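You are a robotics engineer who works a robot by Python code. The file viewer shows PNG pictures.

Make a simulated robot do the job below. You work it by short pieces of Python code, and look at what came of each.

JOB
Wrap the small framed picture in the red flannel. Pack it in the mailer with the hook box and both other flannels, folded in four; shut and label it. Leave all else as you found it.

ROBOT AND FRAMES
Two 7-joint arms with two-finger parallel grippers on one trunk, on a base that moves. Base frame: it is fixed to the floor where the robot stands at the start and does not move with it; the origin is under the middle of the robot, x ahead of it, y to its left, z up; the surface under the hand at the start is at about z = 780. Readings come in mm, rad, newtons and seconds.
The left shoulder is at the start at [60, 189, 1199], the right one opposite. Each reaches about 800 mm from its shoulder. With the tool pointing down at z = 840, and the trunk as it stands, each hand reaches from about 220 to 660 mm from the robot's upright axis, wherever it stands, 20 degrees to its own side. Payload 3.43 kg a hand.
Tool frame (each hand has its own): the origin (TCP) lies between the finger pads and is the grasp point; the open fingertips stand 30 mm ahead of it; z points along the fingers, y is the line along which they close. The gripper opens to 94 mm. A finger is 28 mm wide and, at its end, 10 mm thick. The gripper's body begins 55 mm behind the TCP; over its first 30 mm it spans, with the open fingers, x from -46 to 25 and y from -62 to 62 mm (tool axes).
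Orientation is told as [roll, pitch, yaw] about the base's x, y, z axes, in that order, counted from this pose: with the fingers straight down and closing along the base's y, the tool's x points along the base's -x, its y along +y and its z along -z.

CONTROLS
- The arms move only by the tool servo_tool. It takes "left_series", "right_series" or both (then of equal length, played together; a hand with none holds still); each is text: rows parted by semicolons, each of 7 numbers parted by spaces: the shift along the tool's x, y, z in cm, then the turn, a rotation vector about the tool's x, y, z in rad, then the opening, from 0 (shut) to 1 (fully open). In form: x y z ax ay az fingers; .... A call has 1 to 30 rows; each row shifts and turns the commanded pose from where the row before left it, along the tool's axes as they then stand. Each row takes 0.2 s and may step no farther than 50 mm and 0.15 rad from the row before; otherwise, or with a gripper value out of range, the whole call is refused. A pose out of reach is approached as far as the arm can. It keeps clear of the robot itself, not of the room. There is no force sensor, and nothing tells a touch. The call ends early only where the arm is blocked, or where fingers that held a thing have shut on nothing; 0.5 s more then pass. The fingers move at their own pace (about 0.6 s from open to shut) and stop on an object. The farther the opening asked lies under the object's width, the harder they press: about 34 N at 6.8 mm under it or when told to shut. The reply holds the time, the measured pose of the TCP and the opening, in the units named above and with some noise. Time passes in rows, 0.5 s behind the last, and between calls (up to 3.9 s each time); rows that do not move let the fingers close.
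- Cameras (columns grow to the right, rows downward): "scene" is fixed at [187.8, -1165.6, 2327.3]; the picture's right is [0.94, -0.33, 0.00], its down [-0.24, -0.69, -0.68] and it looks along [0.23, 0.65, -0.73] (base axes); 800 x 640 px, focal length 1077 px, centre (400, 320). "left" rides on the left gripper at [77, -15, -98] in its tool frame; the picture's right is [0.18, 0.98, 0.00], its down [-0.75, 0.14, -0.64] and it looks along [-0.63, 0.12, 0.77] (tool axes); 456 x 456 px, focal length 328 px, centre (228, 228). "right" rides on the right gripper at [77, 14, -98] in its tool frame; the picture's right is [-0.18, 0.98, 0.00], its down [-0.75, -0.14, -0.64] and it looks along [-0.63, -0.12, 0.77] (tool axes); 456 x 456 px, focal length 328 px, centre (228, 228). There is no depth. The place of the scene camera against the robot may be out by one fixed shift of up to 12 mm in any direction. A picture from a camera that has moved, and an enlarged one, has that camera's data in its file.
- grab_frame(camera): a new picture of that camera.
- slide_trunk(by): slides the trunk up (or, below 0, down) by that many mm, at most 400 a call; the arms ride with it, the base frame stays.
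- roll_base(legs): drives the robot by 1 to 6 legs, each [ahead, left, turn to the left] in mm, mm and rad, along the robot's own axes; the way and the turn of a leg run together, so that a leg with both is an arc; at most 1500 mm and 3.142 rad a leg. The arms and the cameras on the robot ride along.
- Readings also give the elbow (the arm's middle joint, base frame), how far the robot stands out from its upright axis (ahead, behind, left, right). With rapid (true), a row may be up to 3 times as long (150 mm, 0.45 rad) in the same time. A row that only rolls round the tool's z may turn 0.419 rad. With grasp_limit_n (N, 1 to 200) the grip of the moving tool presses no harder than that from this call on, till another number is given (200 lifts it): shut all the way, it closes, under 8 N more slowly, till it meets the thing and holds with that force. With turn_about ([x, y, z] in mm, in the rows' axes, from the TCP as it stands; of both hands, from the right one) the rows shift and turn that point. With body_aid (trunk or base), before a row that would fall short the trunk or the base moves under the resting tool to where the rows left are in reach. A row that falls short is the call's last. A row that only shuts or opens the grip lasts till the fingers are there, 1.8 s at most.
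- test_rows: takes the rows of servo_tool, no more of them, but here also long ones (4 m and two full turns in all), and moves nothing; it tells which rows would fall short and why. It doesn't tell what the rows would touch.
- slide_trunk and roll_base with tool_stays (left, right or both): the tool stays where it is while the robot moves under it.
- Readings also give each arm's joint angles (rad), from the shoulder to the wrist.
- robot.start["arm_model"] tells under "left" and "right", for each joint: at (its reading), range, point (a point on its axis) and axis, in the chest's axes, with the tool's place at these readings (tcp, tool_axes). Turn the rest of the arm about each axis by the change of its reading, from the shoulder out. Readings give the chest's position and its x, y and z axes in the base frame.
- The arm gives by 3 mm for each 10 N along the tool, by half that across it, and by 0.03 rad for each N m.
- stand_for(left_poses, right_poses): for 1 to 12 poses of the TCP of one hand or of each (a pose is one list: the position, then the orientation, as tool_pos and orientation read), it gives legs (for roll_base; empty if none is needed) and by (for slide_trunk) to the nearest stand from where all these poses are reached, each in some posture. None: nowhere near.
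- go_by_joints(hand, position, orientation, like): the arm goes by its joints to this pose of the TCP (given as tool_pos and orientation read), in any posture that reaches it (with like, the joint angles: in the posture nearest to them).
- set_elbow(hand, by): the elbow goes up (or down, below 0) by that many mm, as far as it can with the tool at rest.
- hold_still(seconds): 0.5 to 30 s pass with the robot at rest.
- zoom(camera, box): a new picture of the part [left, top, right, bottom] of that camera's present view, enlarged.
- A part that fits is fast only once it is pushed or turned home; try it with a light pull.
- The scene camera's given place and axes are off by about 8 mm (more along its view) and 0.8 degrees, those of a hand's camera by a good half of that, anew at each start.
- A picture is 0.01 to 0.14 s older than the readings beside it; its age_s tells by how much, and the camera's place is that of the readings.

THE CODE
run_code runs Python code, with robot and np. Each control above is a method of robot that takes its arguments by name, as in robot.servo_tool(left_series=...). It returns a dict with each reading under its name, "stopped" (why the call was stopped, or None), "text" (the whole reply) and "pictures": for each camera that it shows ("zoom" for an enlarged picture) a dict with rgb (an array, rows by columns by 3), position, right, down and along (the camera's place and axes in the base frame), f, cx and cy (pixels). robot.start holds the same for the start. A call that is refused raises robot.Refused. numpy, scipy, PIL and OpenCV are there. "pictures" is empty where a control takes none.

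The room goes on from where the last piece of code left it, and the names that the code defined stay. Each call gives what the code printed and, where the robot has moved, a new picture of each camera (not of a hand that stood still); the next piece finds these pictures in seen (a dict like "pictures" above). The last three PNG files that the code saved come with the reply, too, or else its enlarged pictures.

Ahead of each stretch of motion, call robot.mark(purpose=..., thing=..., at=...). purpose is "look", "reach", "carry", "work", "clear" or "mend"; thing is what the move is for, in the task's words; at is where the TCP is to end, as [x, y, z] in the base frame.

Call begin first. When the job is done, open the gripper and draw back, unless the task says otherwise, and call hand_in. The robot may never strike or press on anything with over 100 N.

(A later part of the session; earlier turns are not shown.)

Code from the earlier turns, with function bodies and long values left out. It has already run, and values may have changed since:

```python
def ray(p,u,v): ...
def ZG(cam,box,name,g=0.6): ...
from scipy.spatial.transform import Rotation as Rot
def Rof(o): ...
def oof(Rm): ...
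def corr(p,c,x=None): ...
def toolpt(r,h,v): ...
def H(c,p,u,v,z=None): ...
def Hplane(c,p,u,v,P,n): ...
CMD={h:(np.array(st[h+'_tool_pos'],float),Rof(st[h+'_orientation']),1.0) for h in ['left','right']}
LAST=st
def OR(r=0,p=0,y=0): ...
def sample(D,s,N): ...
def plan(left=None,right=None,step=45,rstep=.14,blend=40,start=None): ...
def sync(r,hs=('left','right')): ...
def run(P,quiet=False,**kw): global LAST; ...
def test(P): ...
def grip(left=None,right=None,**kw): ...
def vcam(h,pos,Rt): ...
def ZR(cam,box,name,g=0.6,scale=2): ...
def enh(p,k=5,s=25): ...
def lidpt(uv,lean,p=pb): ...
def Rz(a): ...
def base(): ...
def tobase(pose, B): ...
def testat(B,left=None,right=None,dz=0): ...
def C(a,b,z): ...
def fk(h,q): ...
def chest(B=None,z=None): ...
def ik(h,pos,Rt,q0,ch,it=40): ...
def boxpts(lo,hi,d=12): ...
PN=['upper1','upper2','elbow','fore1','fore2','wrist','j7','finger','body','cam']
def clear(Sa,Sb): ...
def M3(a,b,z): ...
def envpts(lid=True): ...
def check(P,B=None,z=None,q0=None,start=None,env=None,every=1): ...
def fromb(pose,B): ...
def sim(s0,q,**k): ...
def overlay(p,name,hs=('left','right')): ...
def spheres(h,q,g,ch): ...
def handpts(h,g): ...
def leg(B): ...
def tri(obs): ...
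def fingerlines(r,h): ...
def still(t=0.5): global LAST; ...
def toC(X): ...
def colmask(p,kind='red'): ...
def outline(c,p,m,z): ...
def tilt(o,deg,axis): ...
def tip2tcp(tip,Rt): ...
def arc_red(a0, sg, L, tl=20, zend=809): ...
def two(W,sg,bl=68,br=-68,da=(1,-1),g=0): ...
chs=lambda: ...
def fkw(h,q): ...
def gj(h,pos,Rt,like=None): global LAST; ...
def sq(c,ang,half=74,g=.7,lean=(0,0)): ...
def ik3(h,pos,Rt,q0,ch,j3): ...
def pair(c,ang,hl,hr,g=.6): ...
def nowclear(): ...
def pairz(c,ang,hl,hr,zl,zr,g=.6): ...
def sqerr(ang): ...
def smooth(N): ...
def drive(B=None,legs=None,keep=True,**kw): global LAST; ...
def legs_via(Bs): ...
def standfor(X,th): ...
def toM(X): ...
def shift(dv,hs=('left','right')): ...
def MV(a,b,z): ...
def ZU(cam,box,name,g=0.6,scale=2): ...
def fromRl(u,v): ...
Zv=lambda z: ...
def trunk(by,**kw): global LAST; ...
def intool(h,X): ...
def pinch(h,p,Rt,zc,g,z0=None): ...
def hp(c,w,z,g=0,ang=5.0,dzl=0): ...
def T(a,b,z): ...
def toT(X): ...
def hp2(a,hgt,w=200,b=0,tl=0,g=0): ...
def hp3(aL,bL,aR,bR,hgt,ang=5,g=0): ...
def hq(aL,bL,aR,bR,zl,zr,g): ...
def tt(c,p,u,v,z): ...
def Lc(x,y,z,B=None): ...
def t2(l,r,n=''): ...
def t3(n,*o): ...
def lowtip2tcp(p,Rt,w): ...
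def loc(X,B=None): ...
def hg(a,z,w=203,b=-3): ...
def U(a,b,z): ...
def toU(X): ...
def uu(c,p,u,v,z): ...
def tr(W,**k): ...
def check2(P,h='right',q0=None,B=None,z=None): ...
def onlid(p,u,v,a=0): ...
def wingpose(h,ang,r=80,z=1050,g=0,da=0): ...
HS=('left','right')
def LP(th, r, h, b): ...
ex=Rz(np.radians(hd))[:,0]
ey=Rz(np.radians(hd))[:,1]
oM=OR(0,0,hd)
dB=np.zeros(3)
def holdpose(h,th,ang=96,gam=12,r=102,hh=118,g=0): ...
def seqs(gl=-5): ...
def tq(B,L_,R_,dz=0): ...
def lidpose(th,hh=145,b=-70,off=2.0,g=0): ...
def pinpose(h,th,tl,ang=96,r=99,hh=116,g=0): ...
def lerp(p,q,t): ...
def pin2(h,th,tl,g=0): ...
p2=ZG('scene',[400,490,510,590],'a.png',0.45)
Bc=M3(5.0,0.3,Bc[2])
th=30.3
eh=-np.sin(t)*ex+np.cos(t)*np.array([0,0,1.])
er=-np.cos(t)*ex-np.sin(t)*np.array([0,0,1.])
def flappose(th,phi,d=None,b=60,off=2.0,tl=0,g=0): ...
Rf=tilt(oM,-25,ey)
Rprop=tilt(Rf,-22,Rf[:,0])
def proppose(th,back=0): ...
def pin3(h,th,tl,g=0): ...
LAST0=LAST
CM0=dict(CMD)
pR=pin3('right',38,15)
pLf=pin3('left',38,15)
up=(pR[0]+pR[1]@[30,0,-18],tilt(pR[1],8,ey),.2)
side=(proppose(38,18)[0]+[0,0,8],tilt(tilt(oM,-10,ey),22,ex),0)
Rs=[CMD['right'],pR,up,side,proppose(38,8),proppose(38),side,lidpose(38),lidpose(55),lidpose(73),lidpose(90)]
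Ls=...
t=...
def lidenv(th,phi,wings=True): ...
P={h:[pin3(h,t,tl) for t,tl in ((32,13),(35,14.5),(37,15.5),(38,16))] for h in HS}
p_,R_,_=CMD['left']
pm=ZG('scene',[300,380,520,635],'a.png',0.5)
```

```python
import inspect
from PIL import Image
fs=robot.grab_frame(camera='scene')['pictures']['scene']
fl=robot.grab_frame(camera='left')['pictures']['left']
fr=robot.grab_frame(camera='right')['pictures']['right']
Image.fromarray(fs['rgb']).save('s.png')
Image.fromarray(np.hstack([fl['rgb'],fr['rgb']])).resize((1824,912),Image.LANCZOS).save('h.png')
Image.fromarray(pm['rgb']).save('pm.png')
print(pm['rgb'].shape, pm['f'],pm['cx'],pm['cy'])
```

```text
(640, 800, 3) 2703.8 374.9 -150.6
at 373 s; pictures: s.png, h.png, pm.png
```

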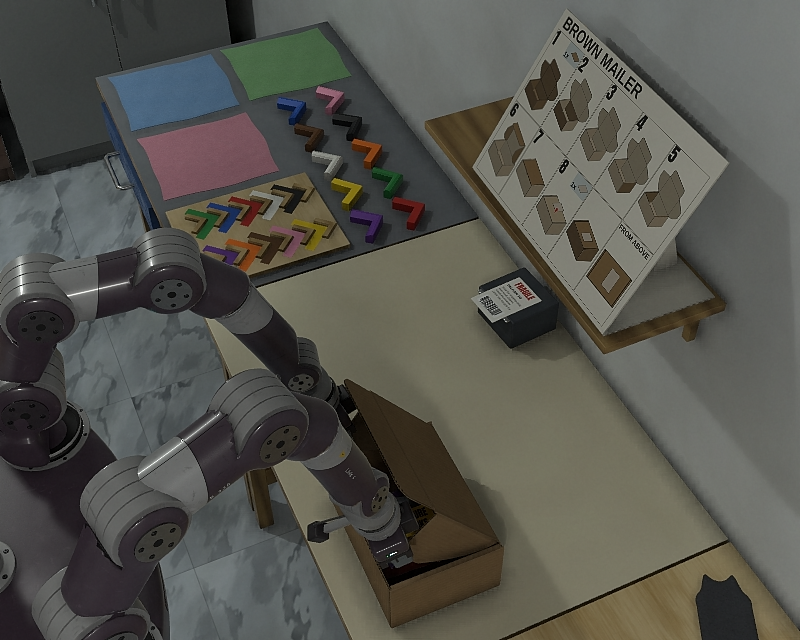

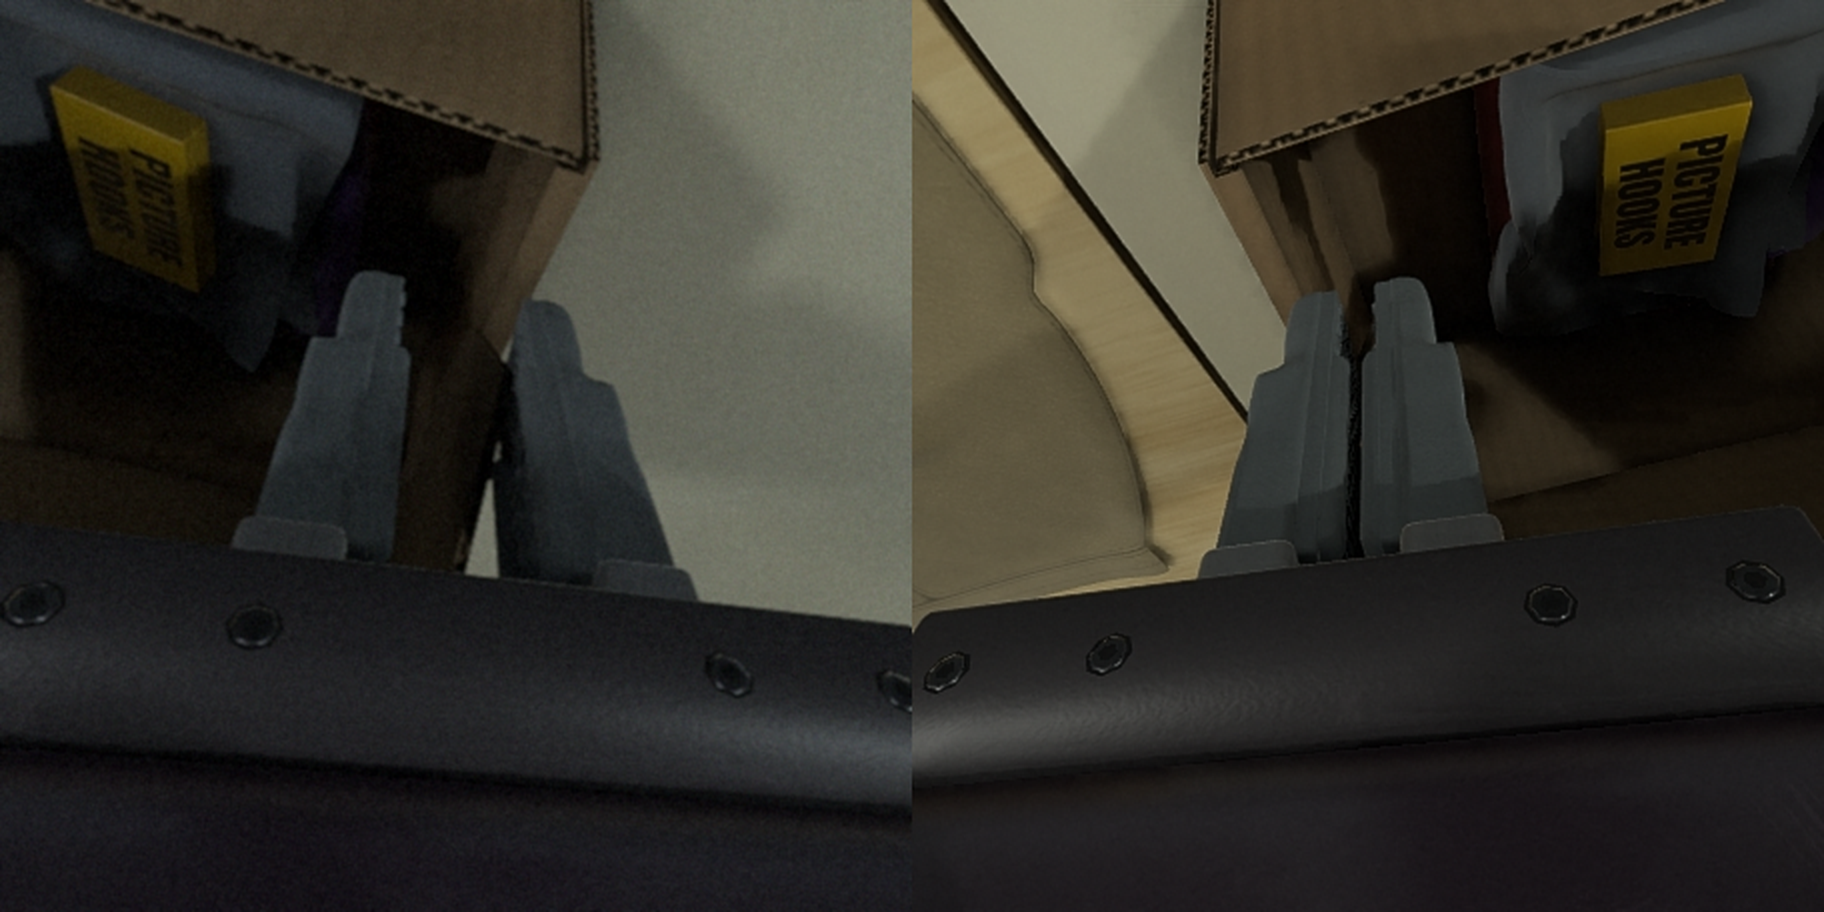

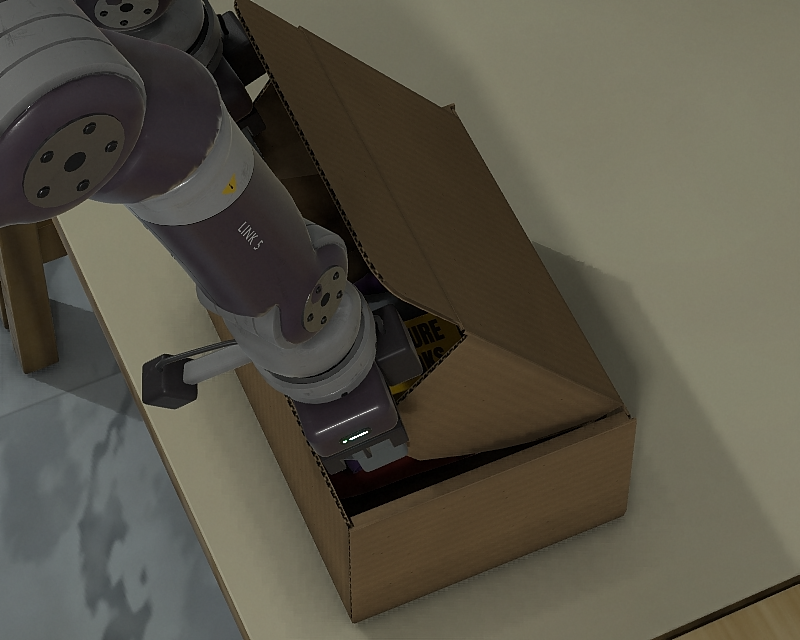

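```python
for n,uv in [('FR',(351,526)),('BR',(635,419)),('BL',(454,105))]:
    print(n,toM(H('scene',pm,*uv,898)))
print(dB)
pl=ZG('left',[190,100,330,300],'l.png',0.5)
ps=ZG('scene',[370,510,510,622],'s2.png',0.6)
pc=ZG('scene',[470,0,740,340],'c.png',0.8)
```

```text
FR [-185.3 -130.6  898. ]
BR [   2.8 -133.8  898. ]
BL [  4.1 132.8 898. ]
[0. 0. 0.]
at 373 s; pictures: l.png, s2.png, c.png
```

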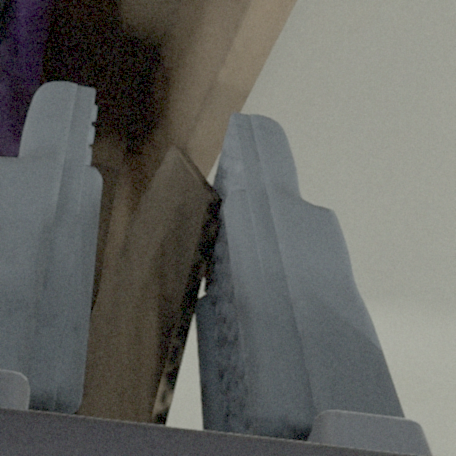

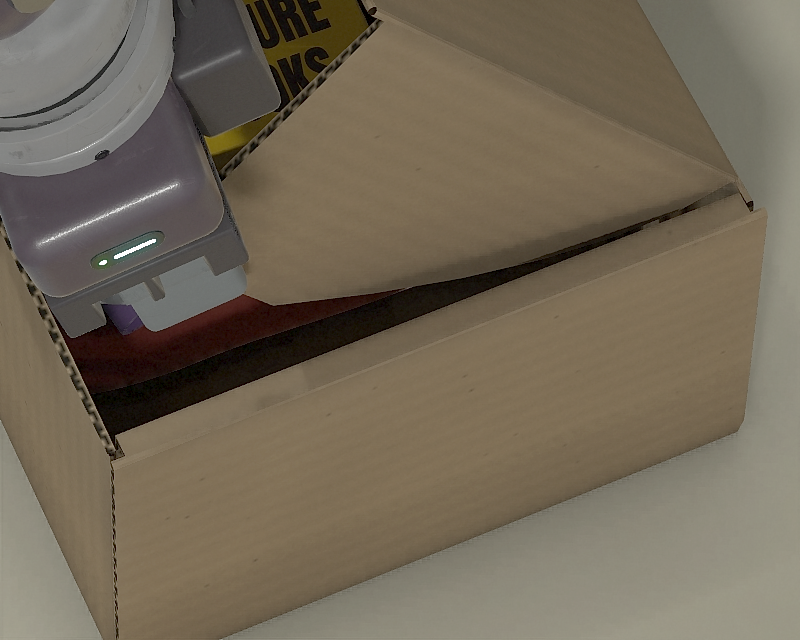

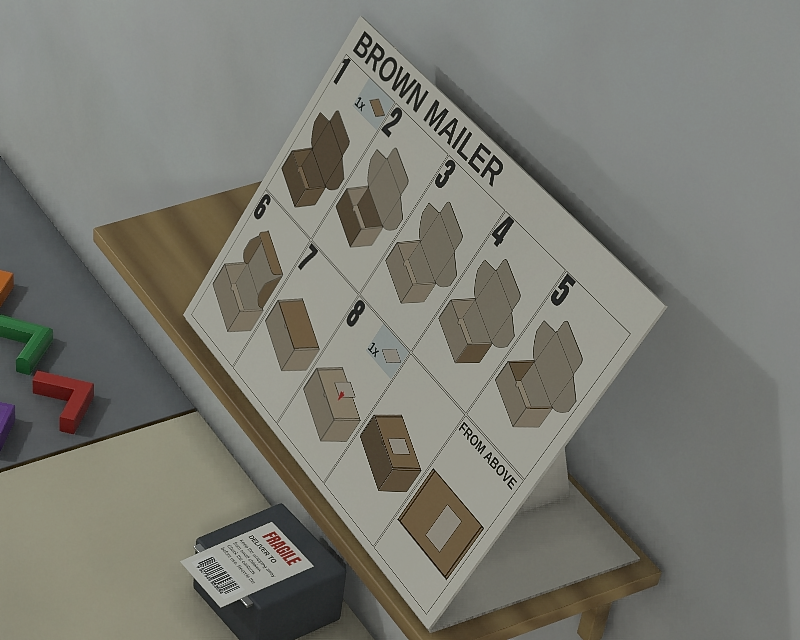

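```python
tipR=toolpt(LAST,'right',[0,0,18]); print('R pad',toM(tipR))
Bc=M3(3.3,-0.1,Bc[2])
print('R pad',toM(tipR), 'L pads',toM(toolpt(LAST,'left',[0,12,25])),toM(toolpt(LAST,'left',[0,-12,25])))
A=LP(38,0,0,-121);Bp=LP(38,0,183,-121)
n=np.cross(Bp-A,tipR-A); n/=np.linalg.norm(n)
for uv in [(735,185),(640,225),(540,257),(450,281),(380,295),(275,305),(245,293),(378,20),(222,178)]:
    X=Hplane('scene',ps,*uv,A,n); m=toM(X); t=np.radians(38)
    hh=-m[0]*np.sin(t)+(m[2]-897)*np.cos(t); r_=-m[0]*np.cos(t)-(m[2]-897)*np.sin(t)
    print(uv,m.round(0),'r,h',round(r_),round(hh))
print(LAST['text'])
```

```text
R pad [-156.6 -109.7  946.4]
R pad [-159.9 -109.6  946.4] L pads [-160.   127.2  938.7] [-157.7  103.3  940.1]
(735, 185) [  -2. -121.  893.] r,h 4 -2
(640, 225) [ -29. -117.  886.] r,h 30 9
(540, 257) [ -57. -115.  884.] r,h 53 25
(450, 281) [ -83. -112.  886.] r,h 73 42
(380, 295) [-103. -111.  890.] r,h 86 58
(275, 305) [-134. -109.  902.] r,h 102 86
(245, 293) [-142. -109.  914.] r,h 102 101
(378, 20) [-112. -121. 1040.] r,h 0 182
(222, 178) [-151. -113.  981.] r,h 67 159
time: 373.0
left_tool_pos: [445.2, -138.0, 963.4]
left_orientation: [-0.063, -0.277, 0.187]
left_gripper_width: 24.1
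left_joint angles: [-0.166, 0.353, 0.942, 1.382, -0.058, 0.18, 0.307]
left_elbow: [234.0, -124.0, 1387.1]
right_tool_pos: [462.5, -363.6, 963.7]
right_orientation: [0.068, -0.274, -0.045]
right_gripper_width: 6.8
right_joint angles: [-0.209, 0.55, 0.565, 1.662, -0.325, 0.086, 0.656]
right_elbow: [280.9, -412.9, 1402.0]
left joints allow a turn about the tool's z of: [3.316, -2.618]
trunk travel left (down, up): [-800.0, 190.0]
robot x, y, heading: [-22.7, -302.9, 0.089]
stands out: [510.0, 260.0, 260.0, 270.0]
chest position: [-23.3, -301.3, 1227.6]
chest axes: [[0.996, 0.0897, -0.0017], [-0.0897, 0.996, 0.0], [0.0017, 0.0002, 1.0]]
at 373 s; pictures: none, as the robot has not moved
```

```python
print(toM(CMD['left'][0]))
E38=lidenv(38,0)
T=lambda t: tilt(oM,-t,ey)
wp=[(M3(-215,113,985),T(14),0.26),(M3(-222,112,1050),T(10),0.1),(M3(-208,90,1165),T(18),0),(M3(-135,62,1162),T(18),0)]
fp=flappose(38,0,tl=18,off=3); print(toM(fp[0]))
P=plan(left=wp+[fp],blend=25)
check(P,env=E38); test(P)
ch=chest(); q=np.array(LAST['left_joint angles'])
for p,Rt,g in P['left']:
    q,e=ik('left',p,Rt,q,ch); S=spheres('left',q,g,ch); d,a,b=clear(S,E38)
    print(toM(p).round(0),round(d),PN[a],q.round(2),round(e))
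print('flap tip',toM(LP(38,0,183+75,60)))
```

```text
[-165.6  116.2  962.8]
[-142.    60.  1121.6]
9 rows {'arms': (89, 8, 'body', 'wrist'), 'envleft': (3, 8, 'finger', 'lid'), 'lowleft': (1018, 0, 'body')}
9 rows: every row is in reach
[-187.  115.  973.] 5 finger [-0.2  0.3  1.   1.4 -0.1  0.2  0.3] 0
[-216.  113. 1002.] 32 body [-0.2  0.1  1.   1.6 -0.2  0.3  0.3] 0
[-221.  111. 1046.] 30 body [-0.2  0.1  0.9  1.6 -0.1  0.4  0.3] 0
[-217.  105. 1088.] 44 finger [-0.2 -0.   0.8  1.6 -0.1  0.5  0.3] 0
[-212.   97. 1131.] 32 finger [-0.3 -0.1  0.8  1.6 -0.1  0.6  0.3] 0
[-193.   84. 1163.] 40 finger [-0.3 -0.1  0.7  1.6 -0.1  0.6  0.4] 0
[-152.   69. 1162.] 29 finger [-0.3  0.1  0.7  1.4 -0.1  0.7  0.4] 0
[-139.   61. 1139.] 16 finger [-0.3  0.2  0.7  1.4 -0.1  0.6  0.4] 0
[-142.   60. 1122.] 3 finger [-0.3  0.2  0.7  1.4 -0.2  0.6  0.4] 0
flap tip [-158.8   60.  1100.3]
at 373 s; pictures: scene
```

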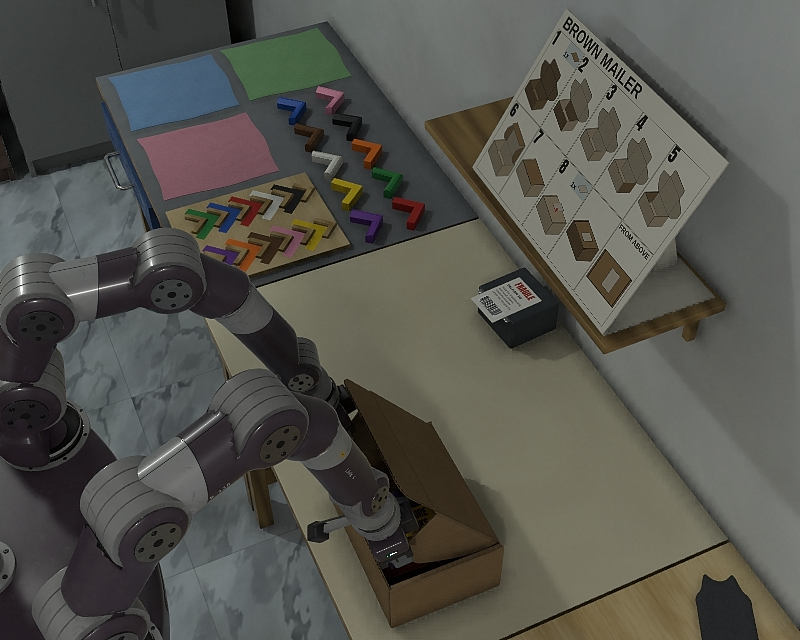

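```python
robot.mark(purpose='clear',thing='left wing of the mailer lid',at=list(P['left'][1][0]))
PB=P
r=run({'left':PB['left'][:2]})
pl=ZG('left',[150,130,400,380],'l.png',0.5)
ps=ZG('scene',[290,340,530,532],'s2.png',0.6)
```

```text
left [ 394.7 -145.  1002.8] [ -0.1 -13.    4.2] w 20.1 err [-0.3 -0.1  0.3] j [-0.21, 0.13, 0.96, 1.57, -0.17, 0.26, 0.35]
t 373.9 stopped None base [-22.7, -302.9, 0.089] chest z 1227.5
at 374 s; pictures: scene, left, l.png, s2.png
```

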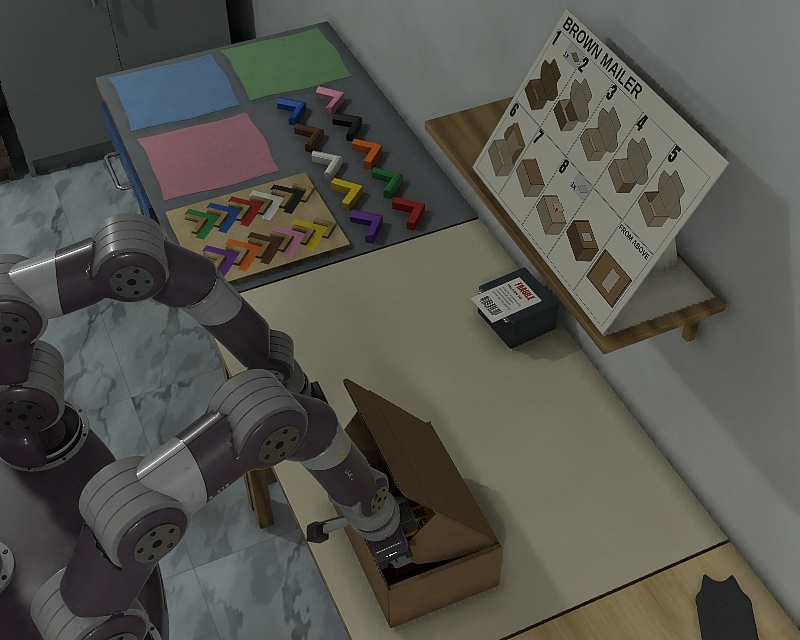

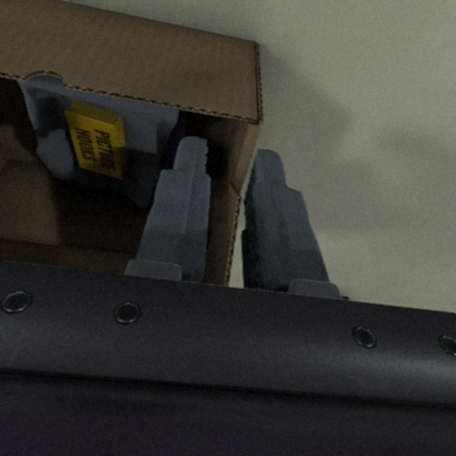

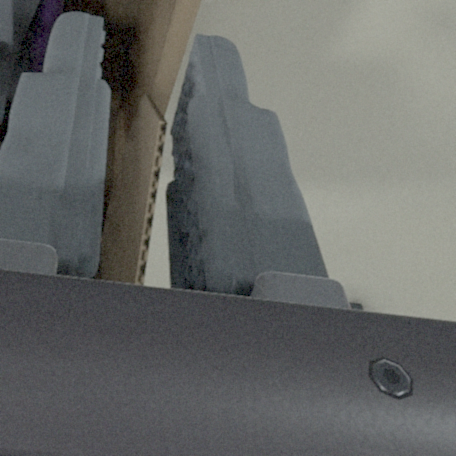

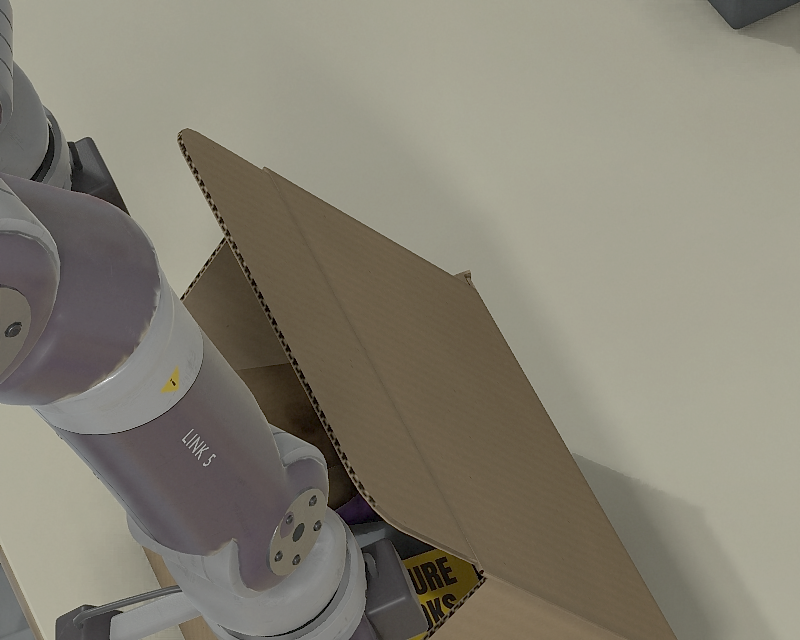

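```python
for n,uv,b in [('lidTL',(264,168),121),('lidTR',(481,570),-121),('tipL',(180,137),100),('tipR',(374,503),-100),('BL',(469,272),133)]:
    m=toM(Hplane('scene',ps,*uv,M3(0,b,0),ey)); print(n,m.round(1),np.degrees(np.arctan2(-m[0],m[2]-897)).round(1),np.hypot(m[0],m[2]-897).round(1))
robot.mark(purpose='reach',thing='tuck flap of the mailer lid',at=list(PB['left'][-1][0]))
r=run({'left':PB['left'][2:]})
ps=ZG('scene',[290,340,530,532],'s2.png',0.6)
```

```text
lidTL [-114.3  121.  1049.4] 36.9 190.5
lidTR [-115.1 -121.  1048.4] 37.2 190.2
tipL [-161.7  100.  1116.7] 36.3 272.8
tipR [-155.3 -100.  1093.6] 38.3 250.5
BL [ -0.7 133.  899.3] 17.6 2.4
left [ 472.1 -192.  1122. ] [ -0.2 -18.1   4.2] w 0.0 err [-0.9  0.1  0.4] j [-0.31, 0.16, 0.7, 1.4, -0.16, 0.58, 0.42]
t 376.5 stopped None base [-22.7, -302.9, 0.089] chest z 1227.6
at 376 s; pictures: scene, left, s2.png
```

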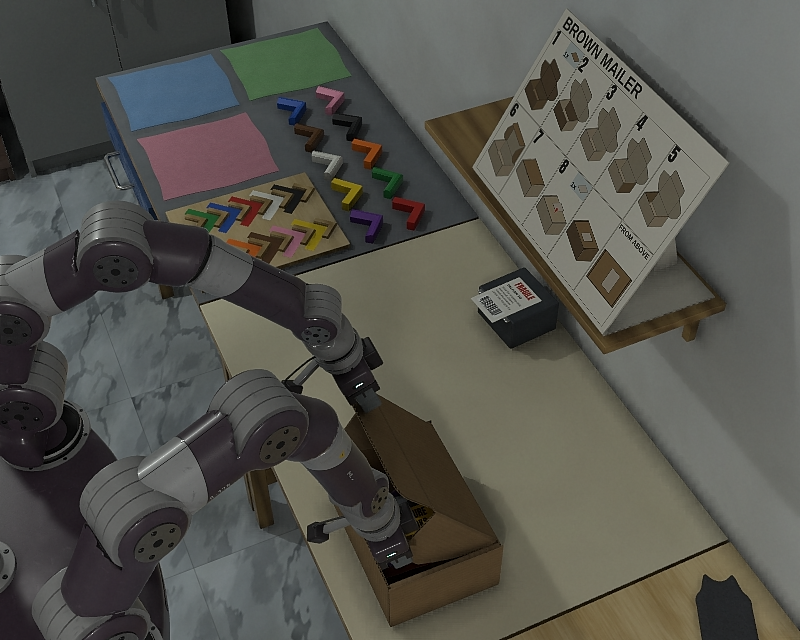

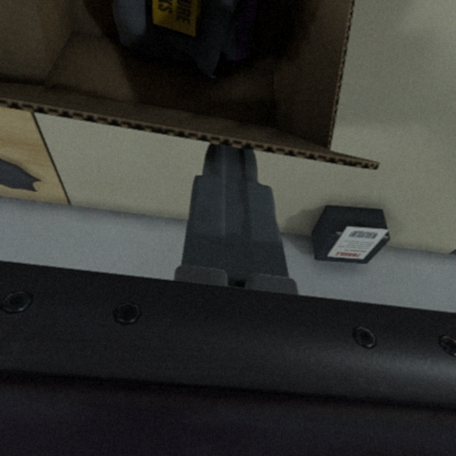

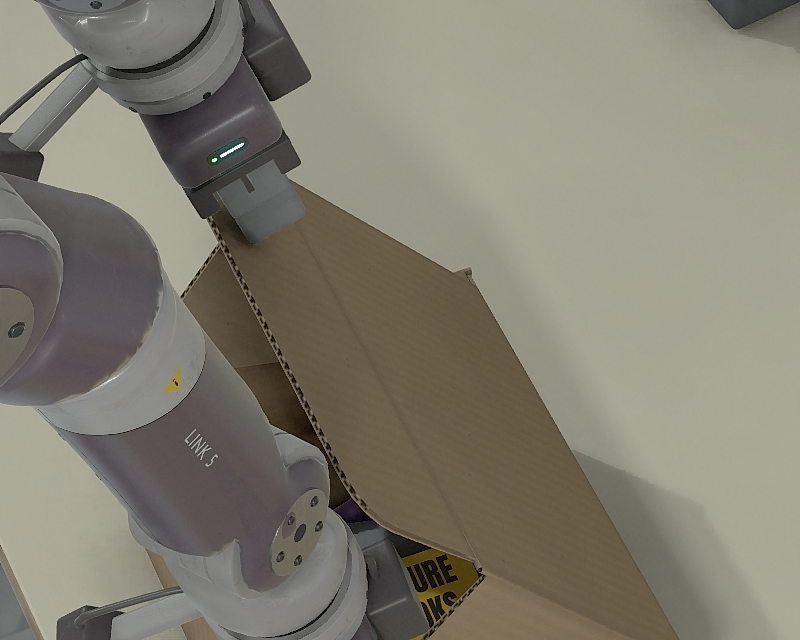

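```python
def line_ab(obs):
    # line along ey: find (a,z) from rays
    A=[];bb=[]
    for c,p,uv in obs:
        o,d=ray(corr(p,c),*uv); om=toM(o); dm=np.array([d@ex,d@ey,d[2]])
        n=np.array([dm[2],-dm[0]]); n/=np.linalg.norm(n); A.append(n); bb.append(n@om[[0,2]])
    x=np.linalg.lstsq(np.array(A),np.array(bb),rcond=None)[0]; return x,(np.array(A)@x-bb).round(1)
sl=seen['left']
x,res=line_ab([('scene',ps,(216,228)),('scene',ps,(287,365)),('scene',ps,(350,484)),('left',sl,(100,120)),('left',sl,(250,145))]); print(x,res,np.degrees(np.arctan2(-x[0],x[1]-897)),np.hypot(x[0],x[1]-897))
for uv in [(310,240),(375,360),(440,490),(470,550)]:
    t=np.radians(38); n=np.cos(t)*ex+np.sin(t)*np.array([0,0,1.])
    m=toM(Hplane('scene',ps,*uv,LP(38,-2,100,0),n)); print(uv,m.round(0),np.hypot(m[0],m[2]-897).round(0))
print(toM(up[0]),np.degrees(oof(up[1])),up[2]); print(toM(side[0]),np.degrees(oof(side[1])),side[2]); print(toM(proppose(38)[0]),np.degrees(oof(Rprop)))
print(toM(CMD['right'][0]))
```

```text
[-163.3 1103.7] [ 0.2 -0.2 -0.1  0.2 -0.2] 38.303587422207805 263.43251205342614
(310, 240) [-108.   81. 1039.] 179.0
(375, 360) [-109.    5. 1040.] 179.0
(440, 490) [-113.  -74. 1045.] 186.0
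(470, 550) [-115. -109. 1047.] 189.0
[-198.7 -107.1  972.7] [ 2.8 -6.9 -2.1] 0.2
[-208.5 -127.   949.9] [22.3 -9.3  0.4] 0
[-188.9 -127.1  949.5] [ 22.  -25.    4.2]
[-165.6 -109.7  962.8]
at 376 s; pictures: none, as the robot has not moved
```

```python
P=plan(right=[up,side,proppose(38,6)],blend=15)
check(P,env=E38); test(P)
ch=chest(); q=np.array(LAST['right_joint angles'])
for p,Rt,g in P['right']:
    q,e=ik('right',p,Rt,q,ch); S=spheres('right',q,g,ch); d,a,b=clear(S,E38)
    print(toM(p).round(0),round(d),PN[a],q.round(2),round(e),round(g,2))
```

```text
7 rows {'arms': (86, 0, 'body', 'wrist'), 'envright': (1, 0, 'finger', 'lid'), 'lowright': (967, 6, 'body')}
7 rows: every row is in reach
[-181. -109.  967.] 1 finger [-0.2  0.7  0.3  1.8 -0.1  0.1  0.4] 0 0.09
[-201. -111.  968.] 14 finger [-0.2  0.8  0.1  2.   0.6  0.1 -0.3] 0 0.16
[-204. -119.  960.] 17 finger [-0.1  0.7  0.2  2.   1.4  0.2 -1.2] 0 0.08
[-208. -126.  951.] 21 finger [ 0.   0.7  0.4  1.9  1.6  0.4 -1.5] 0 0.01
[-202. -127.  949.] 15 finger [ 0.   0.5  0.7  1.8  1.9  0.4 -1.9] 0 0.0
[-197. -127.  948.] 9 finger [ 0.   0.5  0.8  1.7  2.   0.4 -2.1] 0 0.0
[-194. -127.  947.] 6 finger [ 0.   0.4  0.9  1.7  2.1  0.5 -2.2] 0 0.0
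at 376 s; pictures: scene
```

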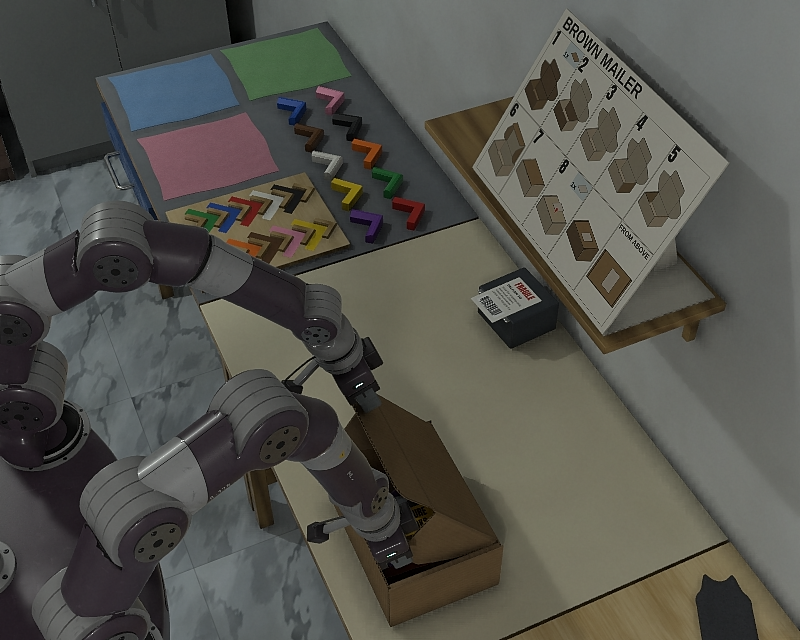

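```python
robot.mark(purpose='clear',thing='right wing of the mailer lid',at=list(up[0]))
c=CMD['right']
st=dict(CMD); st['right']=(c[0],c[1],0.2)
P1=plan(right=[up],step=22,rstep=.07,start=st)
r=run({'right':[st['right']]+P1['right']})
ps=ZG('scene',[340,470,530,622],'s2.png',0.6)
```

```text
right [ 428.1 -362.8  972.4] [ 3.  -7.  -2.3] w 18.8 err [-0.5  0.1 -0.3] j [-0.22, 0.62, 0.36, 1.82, 0.03, 0.21, 0.31]
t 378.1 stopped None base [-22.7, -302.9, 0.091] chest z 1231.2
at 378 s; pictures: scene, right, s2.png
```

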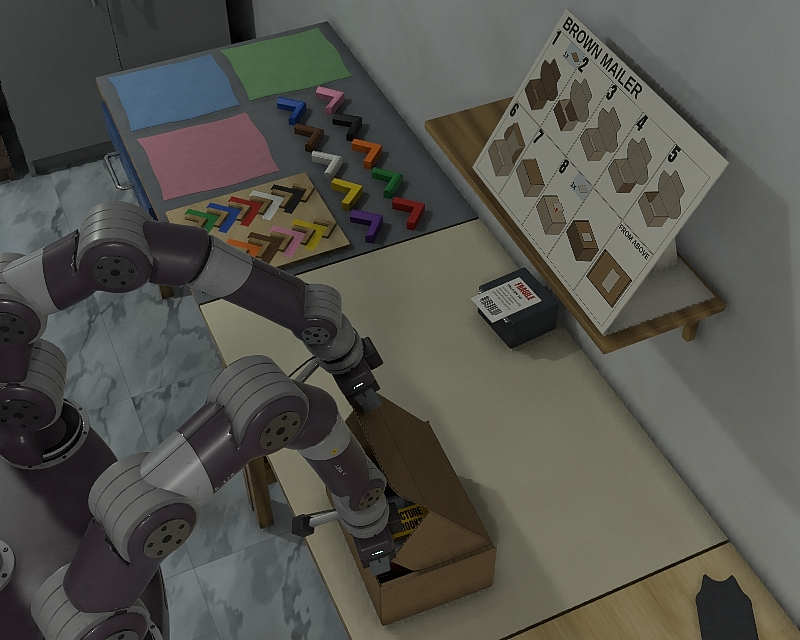

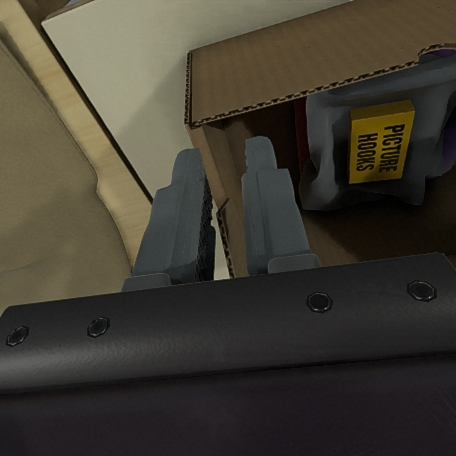

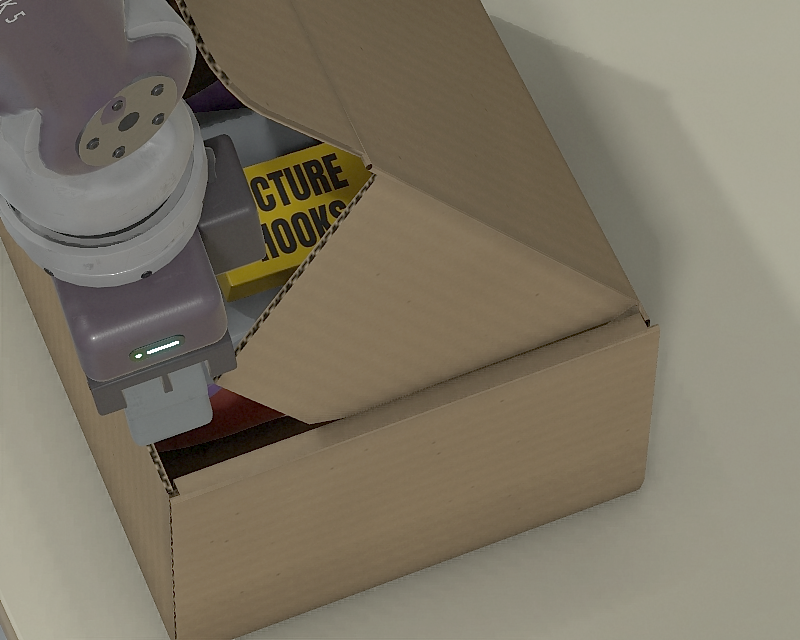

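```python
pa=ZG('scene',[330,360,530,520],'s1.png',0.6)
pb=ZG('scene',[370,520,500,624],'s2.png',0.6)
pr=ZG('right',[130,60,330,290],'r.png',0.6)
for n,uv in [('FR',(171,497)),('BR',(659,327))]:
    print(n,toM(H('scene',ps,*uv,898)))
```

```text
FR [-201.1 -122.2  898. ]
BR [ -11.  -130.4  898. ]
at 378 s; pictures: s1.png, s2.png, r.png
```

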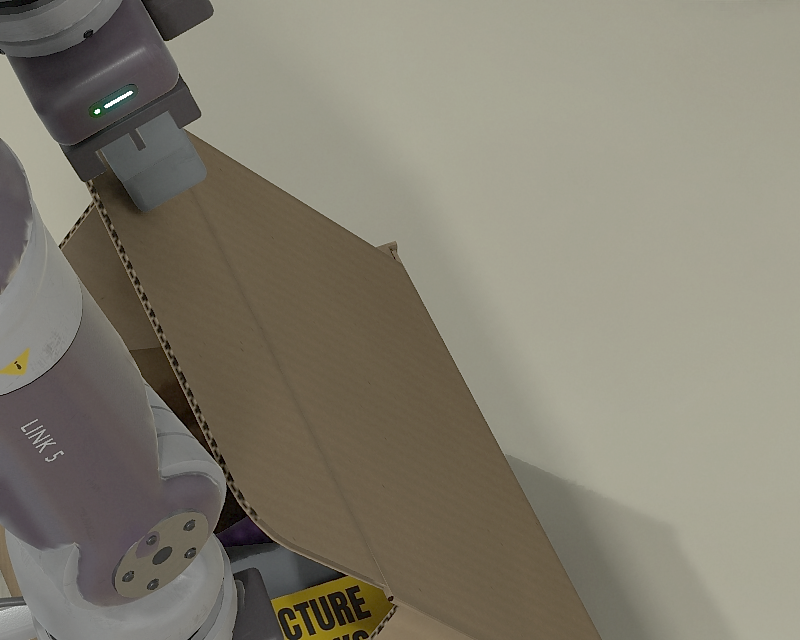

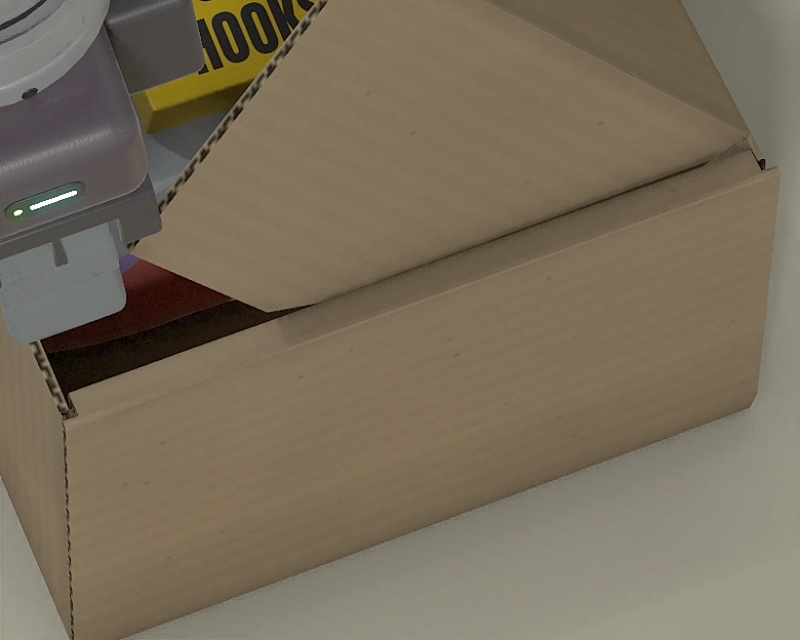

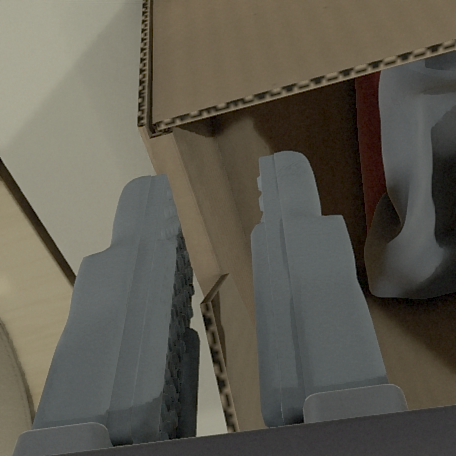

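```python
def fitbox(obs,apply=True):
    global Bc,ex,ey,oM,Rprop,T
    A=np.array([o[0] for o in obs],float); W=np.array([o[1][:2] for o in obs])
    ca,cw=A.mean(0),W.mean(0); a_,w_=A-ca,W-cw
    ang=np.arctan2((a_[:,0]*w_[:,1]-a_[:,1]*w_[:,0]).sum(),(a_*w_).sum())
    R2=np.array([[np.cos(ang),-np.sin(ang)],[np.sin(ang),np.cos(ang)]]); t=cw-R2@ca
    print('origin',t.round(1),'heading',np.degrees(ang).round(2),'res',(A@R2.T+t-W).round(1).tolist(),'shift',toM([*t,0]).round(1))
    if apply:
        Bc=np.array([*t,898.]); ex=np.array([np.cos(ang),np.sin(ang),0]); ey=np.array([-np.sin(ang),np.cos(ang),0]); oM=OR(0,0,np.degrees(ang))
Bc_old=Bc.copy(); oM_old=oM.copy()
print(np.degrees(oof(oM)))
fitbox([((-188.5,-131),H('scene',pb,65,419,898)),((0,-133),H('scene',pb,778,168,898)),((0,133),H('scene',pa,396,242,898))])
Rprop=oM@oM_old.T@Rprop
print('R cam FR',toM(H('right',pr,138,128,898)), toM(H('right',seen['right'],455,55,898)))
t3('wing lower corner',('scene',pb,(268,311)),('right',pr,(226,275)))
t3('wing upper corner',('scene',pb,(128,251)),('right',pr,(204,303)))
for nm,uv,uv2 in [('lo',(268,311),(226,275)),('up',(128,251),(204,303))]:
    print(nm,[toM(Hplane('scene',pb,*uv,M3(0,b,0),ey)).round(0) for b in (-122,-125,-128)])
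x,res=line_ab([('scene',pa,(100,210)),('scene',pa,(250,505))]); 
print(toM(CMD['left'][0]),toM(CMD['right'][0]))
```

```text
[0.  0.  4.2]
origin [ 611.7 -238.9] heading 2.23 res [[1.3, 1.0], [-0.6, 0.1], [-0.6, -1.1]] shift [-7.1  3.3  0. ]
R cam FR [-189.5 -134.1  898. ] [-186.1    4.4  898. ]
wing lower corner [ 483.2 -368.3  900.9] [0.2, 0.2]
wing upper corner [ 447.  -369.5  950.4] [0.0, 0.0]
lo [array([-132., -122.,  896.]), array([-134., -125.,  902.]), array([-135., -128.,  907.])]
up [array([-169., -122.,  947.]), array([-170., -125.,  952.]), array([-171., -128.,  957.])]
[-136.7   52.2 1121.6] [-187.8 -116.8  972.7]
at 378 s; pictures: none, as the robot has not moved
```

```python
ch=chest(); qR=np.array(LAST['right_joint angles'])
Pj,Aj,t_,Rm=fk('right',qR); SH=ch[0]@Pj[0]+ch[1]; print('shoulder',SH)
def inplane(tcp,beta,yawfix=None,h='right'):
    Pj,_,_,_=fk(h,np.array(LAST[h+'_joint angles'])); ch=chest(); S=ch[0]@Pj[0]+ch[1]
    az=np.arctan2(tcp[1]-S[1],tcp[0]-S[0]); ax=np.array([-np.sin(az),np.cos(az),0])
    return tilt(oM if yawfix is None else OR(0,0,yawfix),-beta,ax)
def sweepenv(th,phis):
    return np.vstack([lidenv(th,p,wings=False)[-(len(lidenv(th,p,wings=False))-len(lidenv(th,0,wings=False))+500):] for p in phis])
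def flappts(th,phi):
    al=np.radians(th+phi); e=-np.sin(al)*ex+np.cos(al)*np.array([0,0,1.])
    return np.array([(*(LP(th,0,186,b)+d*e),0,1) for d in np.arange(5,78,6) for b in np.arange(-117,118,6) if abs(b)<117-max(0,d-57)])
SW=np.vstack([flappts(36,p) for p in range(0,111,5)])
for beta in (45,50,55,60):
  for tip in [(-138,922),(-132,915),(-145,932)]:
    Rt=T(beta) if False else tilt(oM,-beta,ey); p=tip2tcp(M3(tip[0],-124,tip[1]),Rt)
    q,e=ik('right',p,Rt,[-0.3,0.6,0.6,2.0,0.3,-1.0,0],ch); S=spheres('right',q,0.2,ch)
    d,a,b=clear(S,SW); d2,a2,_=clear(S,lidenv(36,0)[lidenv(36,0)[:,4]==0])
    print(beta,tip,q.round(2),round(e),'flap',round(d),PN[a],'wall',round(d2),PN[a2])
```

```text
shoulder [  51.8 -483.2 1131.8]
45 (-138, 922) [-0.3  0.7  0.6  1.9  0.3 -0.8  0. ] 0 flap 3 body wall 15 finger
45 (-132, 915) [-0.3  0.8  0.6  1.9  0.3 -0.8  0. ] 0 flap 4 body wall 8 finger
45 (-145, 932) [-0.3  0.7  0.6  1.9  0.3 -0.8  0. ] 0 flap 3 body wall 24 finger
50 (-138, 922) [-0.3  0.8  0.6  1.9  0.3 -1.   0.1] 0 flap 5 body wall 14 finger
50 (-132, 915) [-0.3  0.8  0.6  1.9  0.3 -1.   0.1] 0 flap 4 body wall 7 finger
50 (-145, 932) [-0.3  0.7  0.6  1.9  0.3 -1.   0.1] 0 flap 8 body wall 24 finger
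55 (-138, 922) [-0.3  0.8  0.7  1.9  0.3 -1.1  0.1] 0 flap 12 body wall 13 finger
55 (-132, 915) [-0.3  0.8  0.7  1.8  0.3 -1.1  0.1] 0 flap 10 body wall 7 finger
55 (-145, 932) [-0.3  0.7  0.7  1.9  0.4 -1.1  0.1] 0 flap 14 body wall 23 finger
60 (-138, 922) [-0.4  0.8  0.7  1.8  0.4 -1.3  0.1] 0 flap 18 body wall 13 finger
60 (-132, 915) [-0.3  0.8  0.7  1.8  0.4 -1.2  0.1] 0 flap 17 body wall 6 finger
60 (-145, 932) [-0.4  0.8  0.7  1.9  0.4 -1.3  0.1] 0 flap 21 body wall 22 finger
at 378 s; pictures: none, as the robot has not moved
```

```python
T=lambda t: tilt(oM,-t,ey)
BETA=58
Rw=T(BETA); pw=tip2tcp(M3(-140,-124,927),Rw)
def showpath(P,h,env,q0=None,B=None,z=None):
    ch=chest(B,z); q=np.array(LAST[h+'_joint angles'] if q0 is None else q0)
    for p,Rt,g in P[h]:
        q,e=ik(h,p,Rt,q,ch); S=spheres(h,q,g,ch); d,a,b=clear(S,env)
        print(toM(p).round(0),round(d),PN[a],[round(x,2) for x in q],round(e),round(g,2))
    return q
E36=lidenv(36,0)
p1=M3(-198,-119,972); p2=M3(-215,-122,972)
yaw0=np.degrees(oof(oM))[2]
wp=[(p1,inplane(p1,12),.22),(p2,inplane(p2,34),.22),(pw-Rw[:,2]*45,Rw,.22),(pw,Rw,.22)]
P=plan(right=wp,blend=12,rstep=.12,step=35)
showpath(P,'right',E36); test(P)
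```

```text
[-194. -118.  972.] 9 finger [np.float64(-0.22), np.float64(0.6), np.float64(0.39), np.float64(1.86), np.float64(0.02), np.float64(0.13), np.float64(0.28)] 0 0.21
[-201. -120.  972.] 12 finger [np.float64(-0.22), np.float64(0.54), np.float64(0.45), np.float64(1.94), np.float64(-0.01), np.float64(-0.06), np.float64(0.29)] 0 0.22
[-206. -120.  972.] 14 finger [np.float64(-0.22), np.float64(0.51), np.float64(0.51), np.float64(2.0), np.float64(-0.0), np.float64(-0.26), np.float64(0.28)] 0 0.22
[-211. -121.  972.] 16 finger [np.float64(-0.22), np.float64(0.48), np.float64(0.57), np.float64(2.05), np.float64(-0.0), np.float64(-0.47), np.float64(0.28)] 0 0.22
[-214. -122.  972.] 18 finger [np.float64(-0.23), np.float64(0.48), np.float64(0.64), np.float64(2.08), np.float64(0.03), np.float64(-0.67), np.float64(0.26)] 0 0.22
[-212. -123.  970.] 16 finger [np.float64(-0.28), np.float64(0.49), np.float64(0.69), np.float64(2.07), np.float64(0.15), np.float64(-0.82), np.float64(0.19)] 0 0.22
[-209. -123.  969.] 15 finger [np.float64(-0.33), np.float64(0.53), np.float64(0.74), np.float64(2.05), np.float64(0.25), np.float64(-0.98), np.float64(0.16)] 0 0.22
[-206. -124.  968.] 15 finger [np.float64(-0.38), np.float64(0.57), np.float64(0.79), np.float64(2.01), np.float64(0.34), np.float64(-1.13), np.float64(0.14)] 0 0.22
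[-197. -124.  963.] 9 finger [np.float64(-0.41), np.float64(0.64), np.float64(0.82), np.float64(1.94), np.float64(0.41), np.float64(-1.24), np.float64(0.12)] 0 0.22
[-177. -124.  950.] 8 finger [np.float64(-0.37), np.float64(0.7), np.float64(0.8), np.float64(1.86), np.float64(0.38), np.float64(-1.21), np.float64(0.09)] 0 0.22
[-165. -124.  943.] 8 finger [np.float64(-0.35), np.float64(0.73), np.float64(0.78), np.float64(1.81), np.float64(0.37), np.float64(-1.19), np.float64(0.08)] 0 0.22
11 rows: every row is in reach
at 378 s; pictures: scene
```

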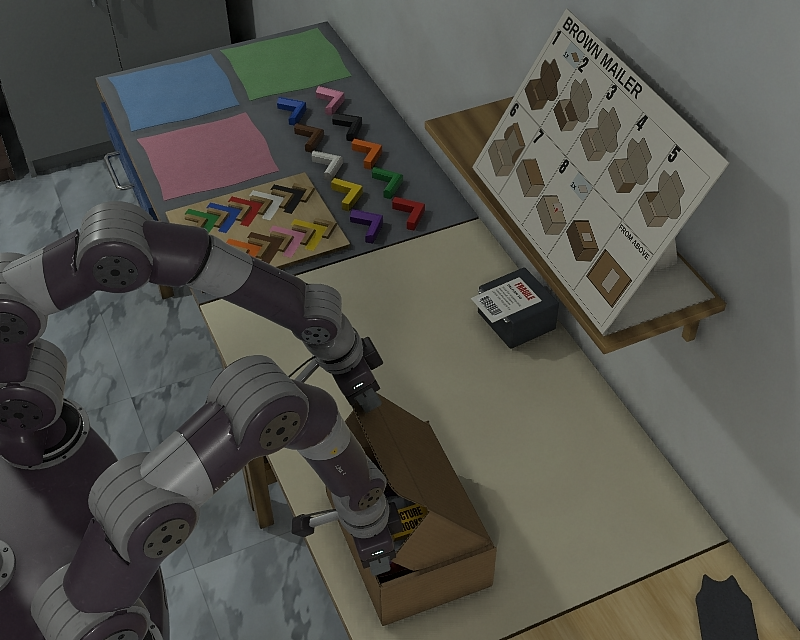

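```python
p1=M3(-204,-119,973); p2=M3(-222,-122,974)
wp=[(p1,inplane(p1,12),.22),(p2,inplane(p2,34),.22),(pw-Rw[:,2]*45,Rw,.22)]
P=plan(right=wp,blend=12,rstep=.11,step=35)
robot.mark(purpose='reach',thing='right wing of the mailer lid',at=list(pw))
r=run(P)
pr=ZG('right',[130,60,330,290],'r.png',0.6)
pb=ZG('scene',[310,480,510,640],'s2.png',0.6)
```

```text
right [ 412.8 -371.1  967.1] [ -0.4 -58.    2.7] w 21.8 err [-0.3 -0.3  0.4] j [-0.43, 0.58, 0.83, 1.98, 0.42, -1.25, 0.12]
t 380.7 stopped None base [-22.7, -302.9, 0.091] chest z 1223.7
at 381 s; pictures: scene, right, r.png, s2.png
```

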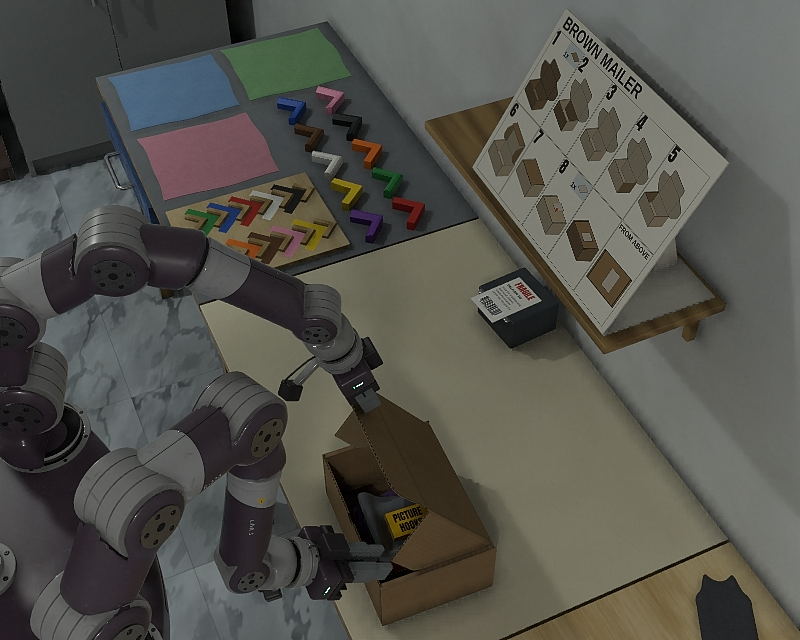

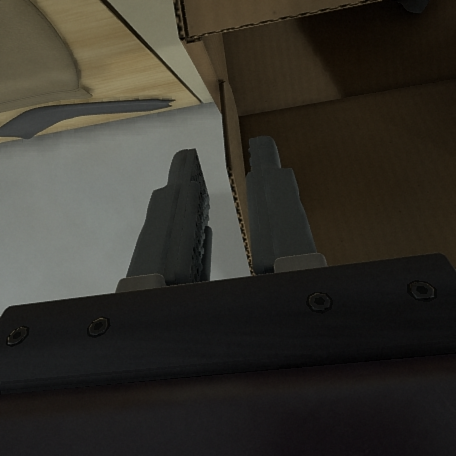

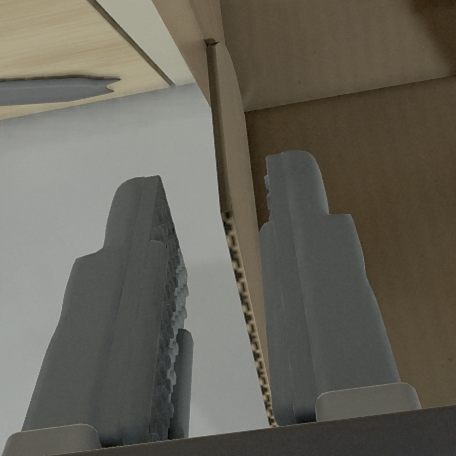

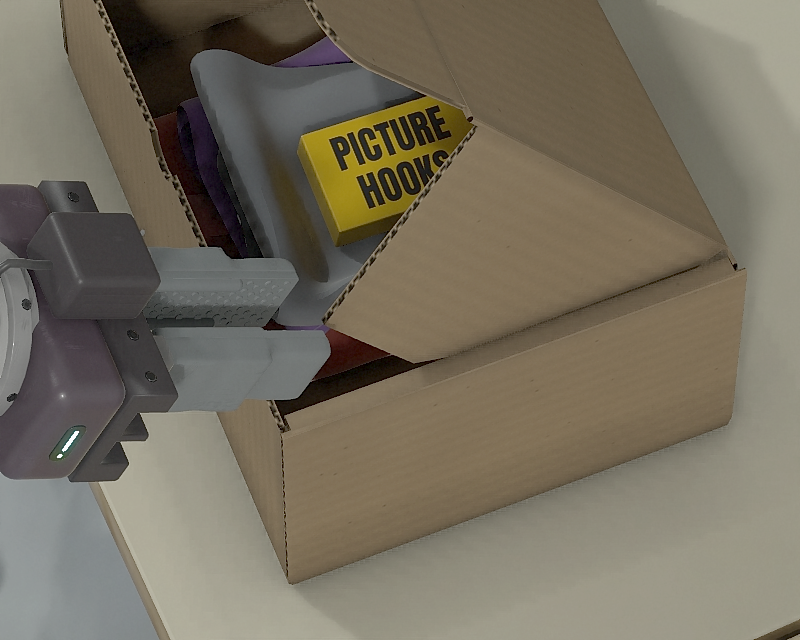

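```python
U=t3('up',('scene',pb,(324,323)),('right',pr,(226,213))); Lo=t3('lo',('scene',pb,(414,362)),('right',pr,(211,42)))
print(toM(U),toM(Lo)); print(intool(LAST,'right',U) if False else (Rof(LAST['right_orientation']).T@(U-LAST['right_tool_pos'])), Rof(LAST['right_orientation']).T@(Lo-LAST['right_tool_pos']))
for n,uv in [('FR',(284,433)),('BR',(745,270))]: print(n,toM(H('scene',pb,*uv,898)))
```

```text
up [ 447.7 -368.6  947.9] [0.4, 0.4]
lo [ 483.5 -367.2  898.2] [0.3, 0.3]
[-168.9 -123.2  947.9] [-133.1 -123.2  898.2]
[-2.3  1.2 39.8] [20.9  1.2 96.6]
FR [-189.3 -132.4  898. ]
BR [   0.2 -133.3  898. ]
at 381 s; pictures: none, as the robot has not moved
```

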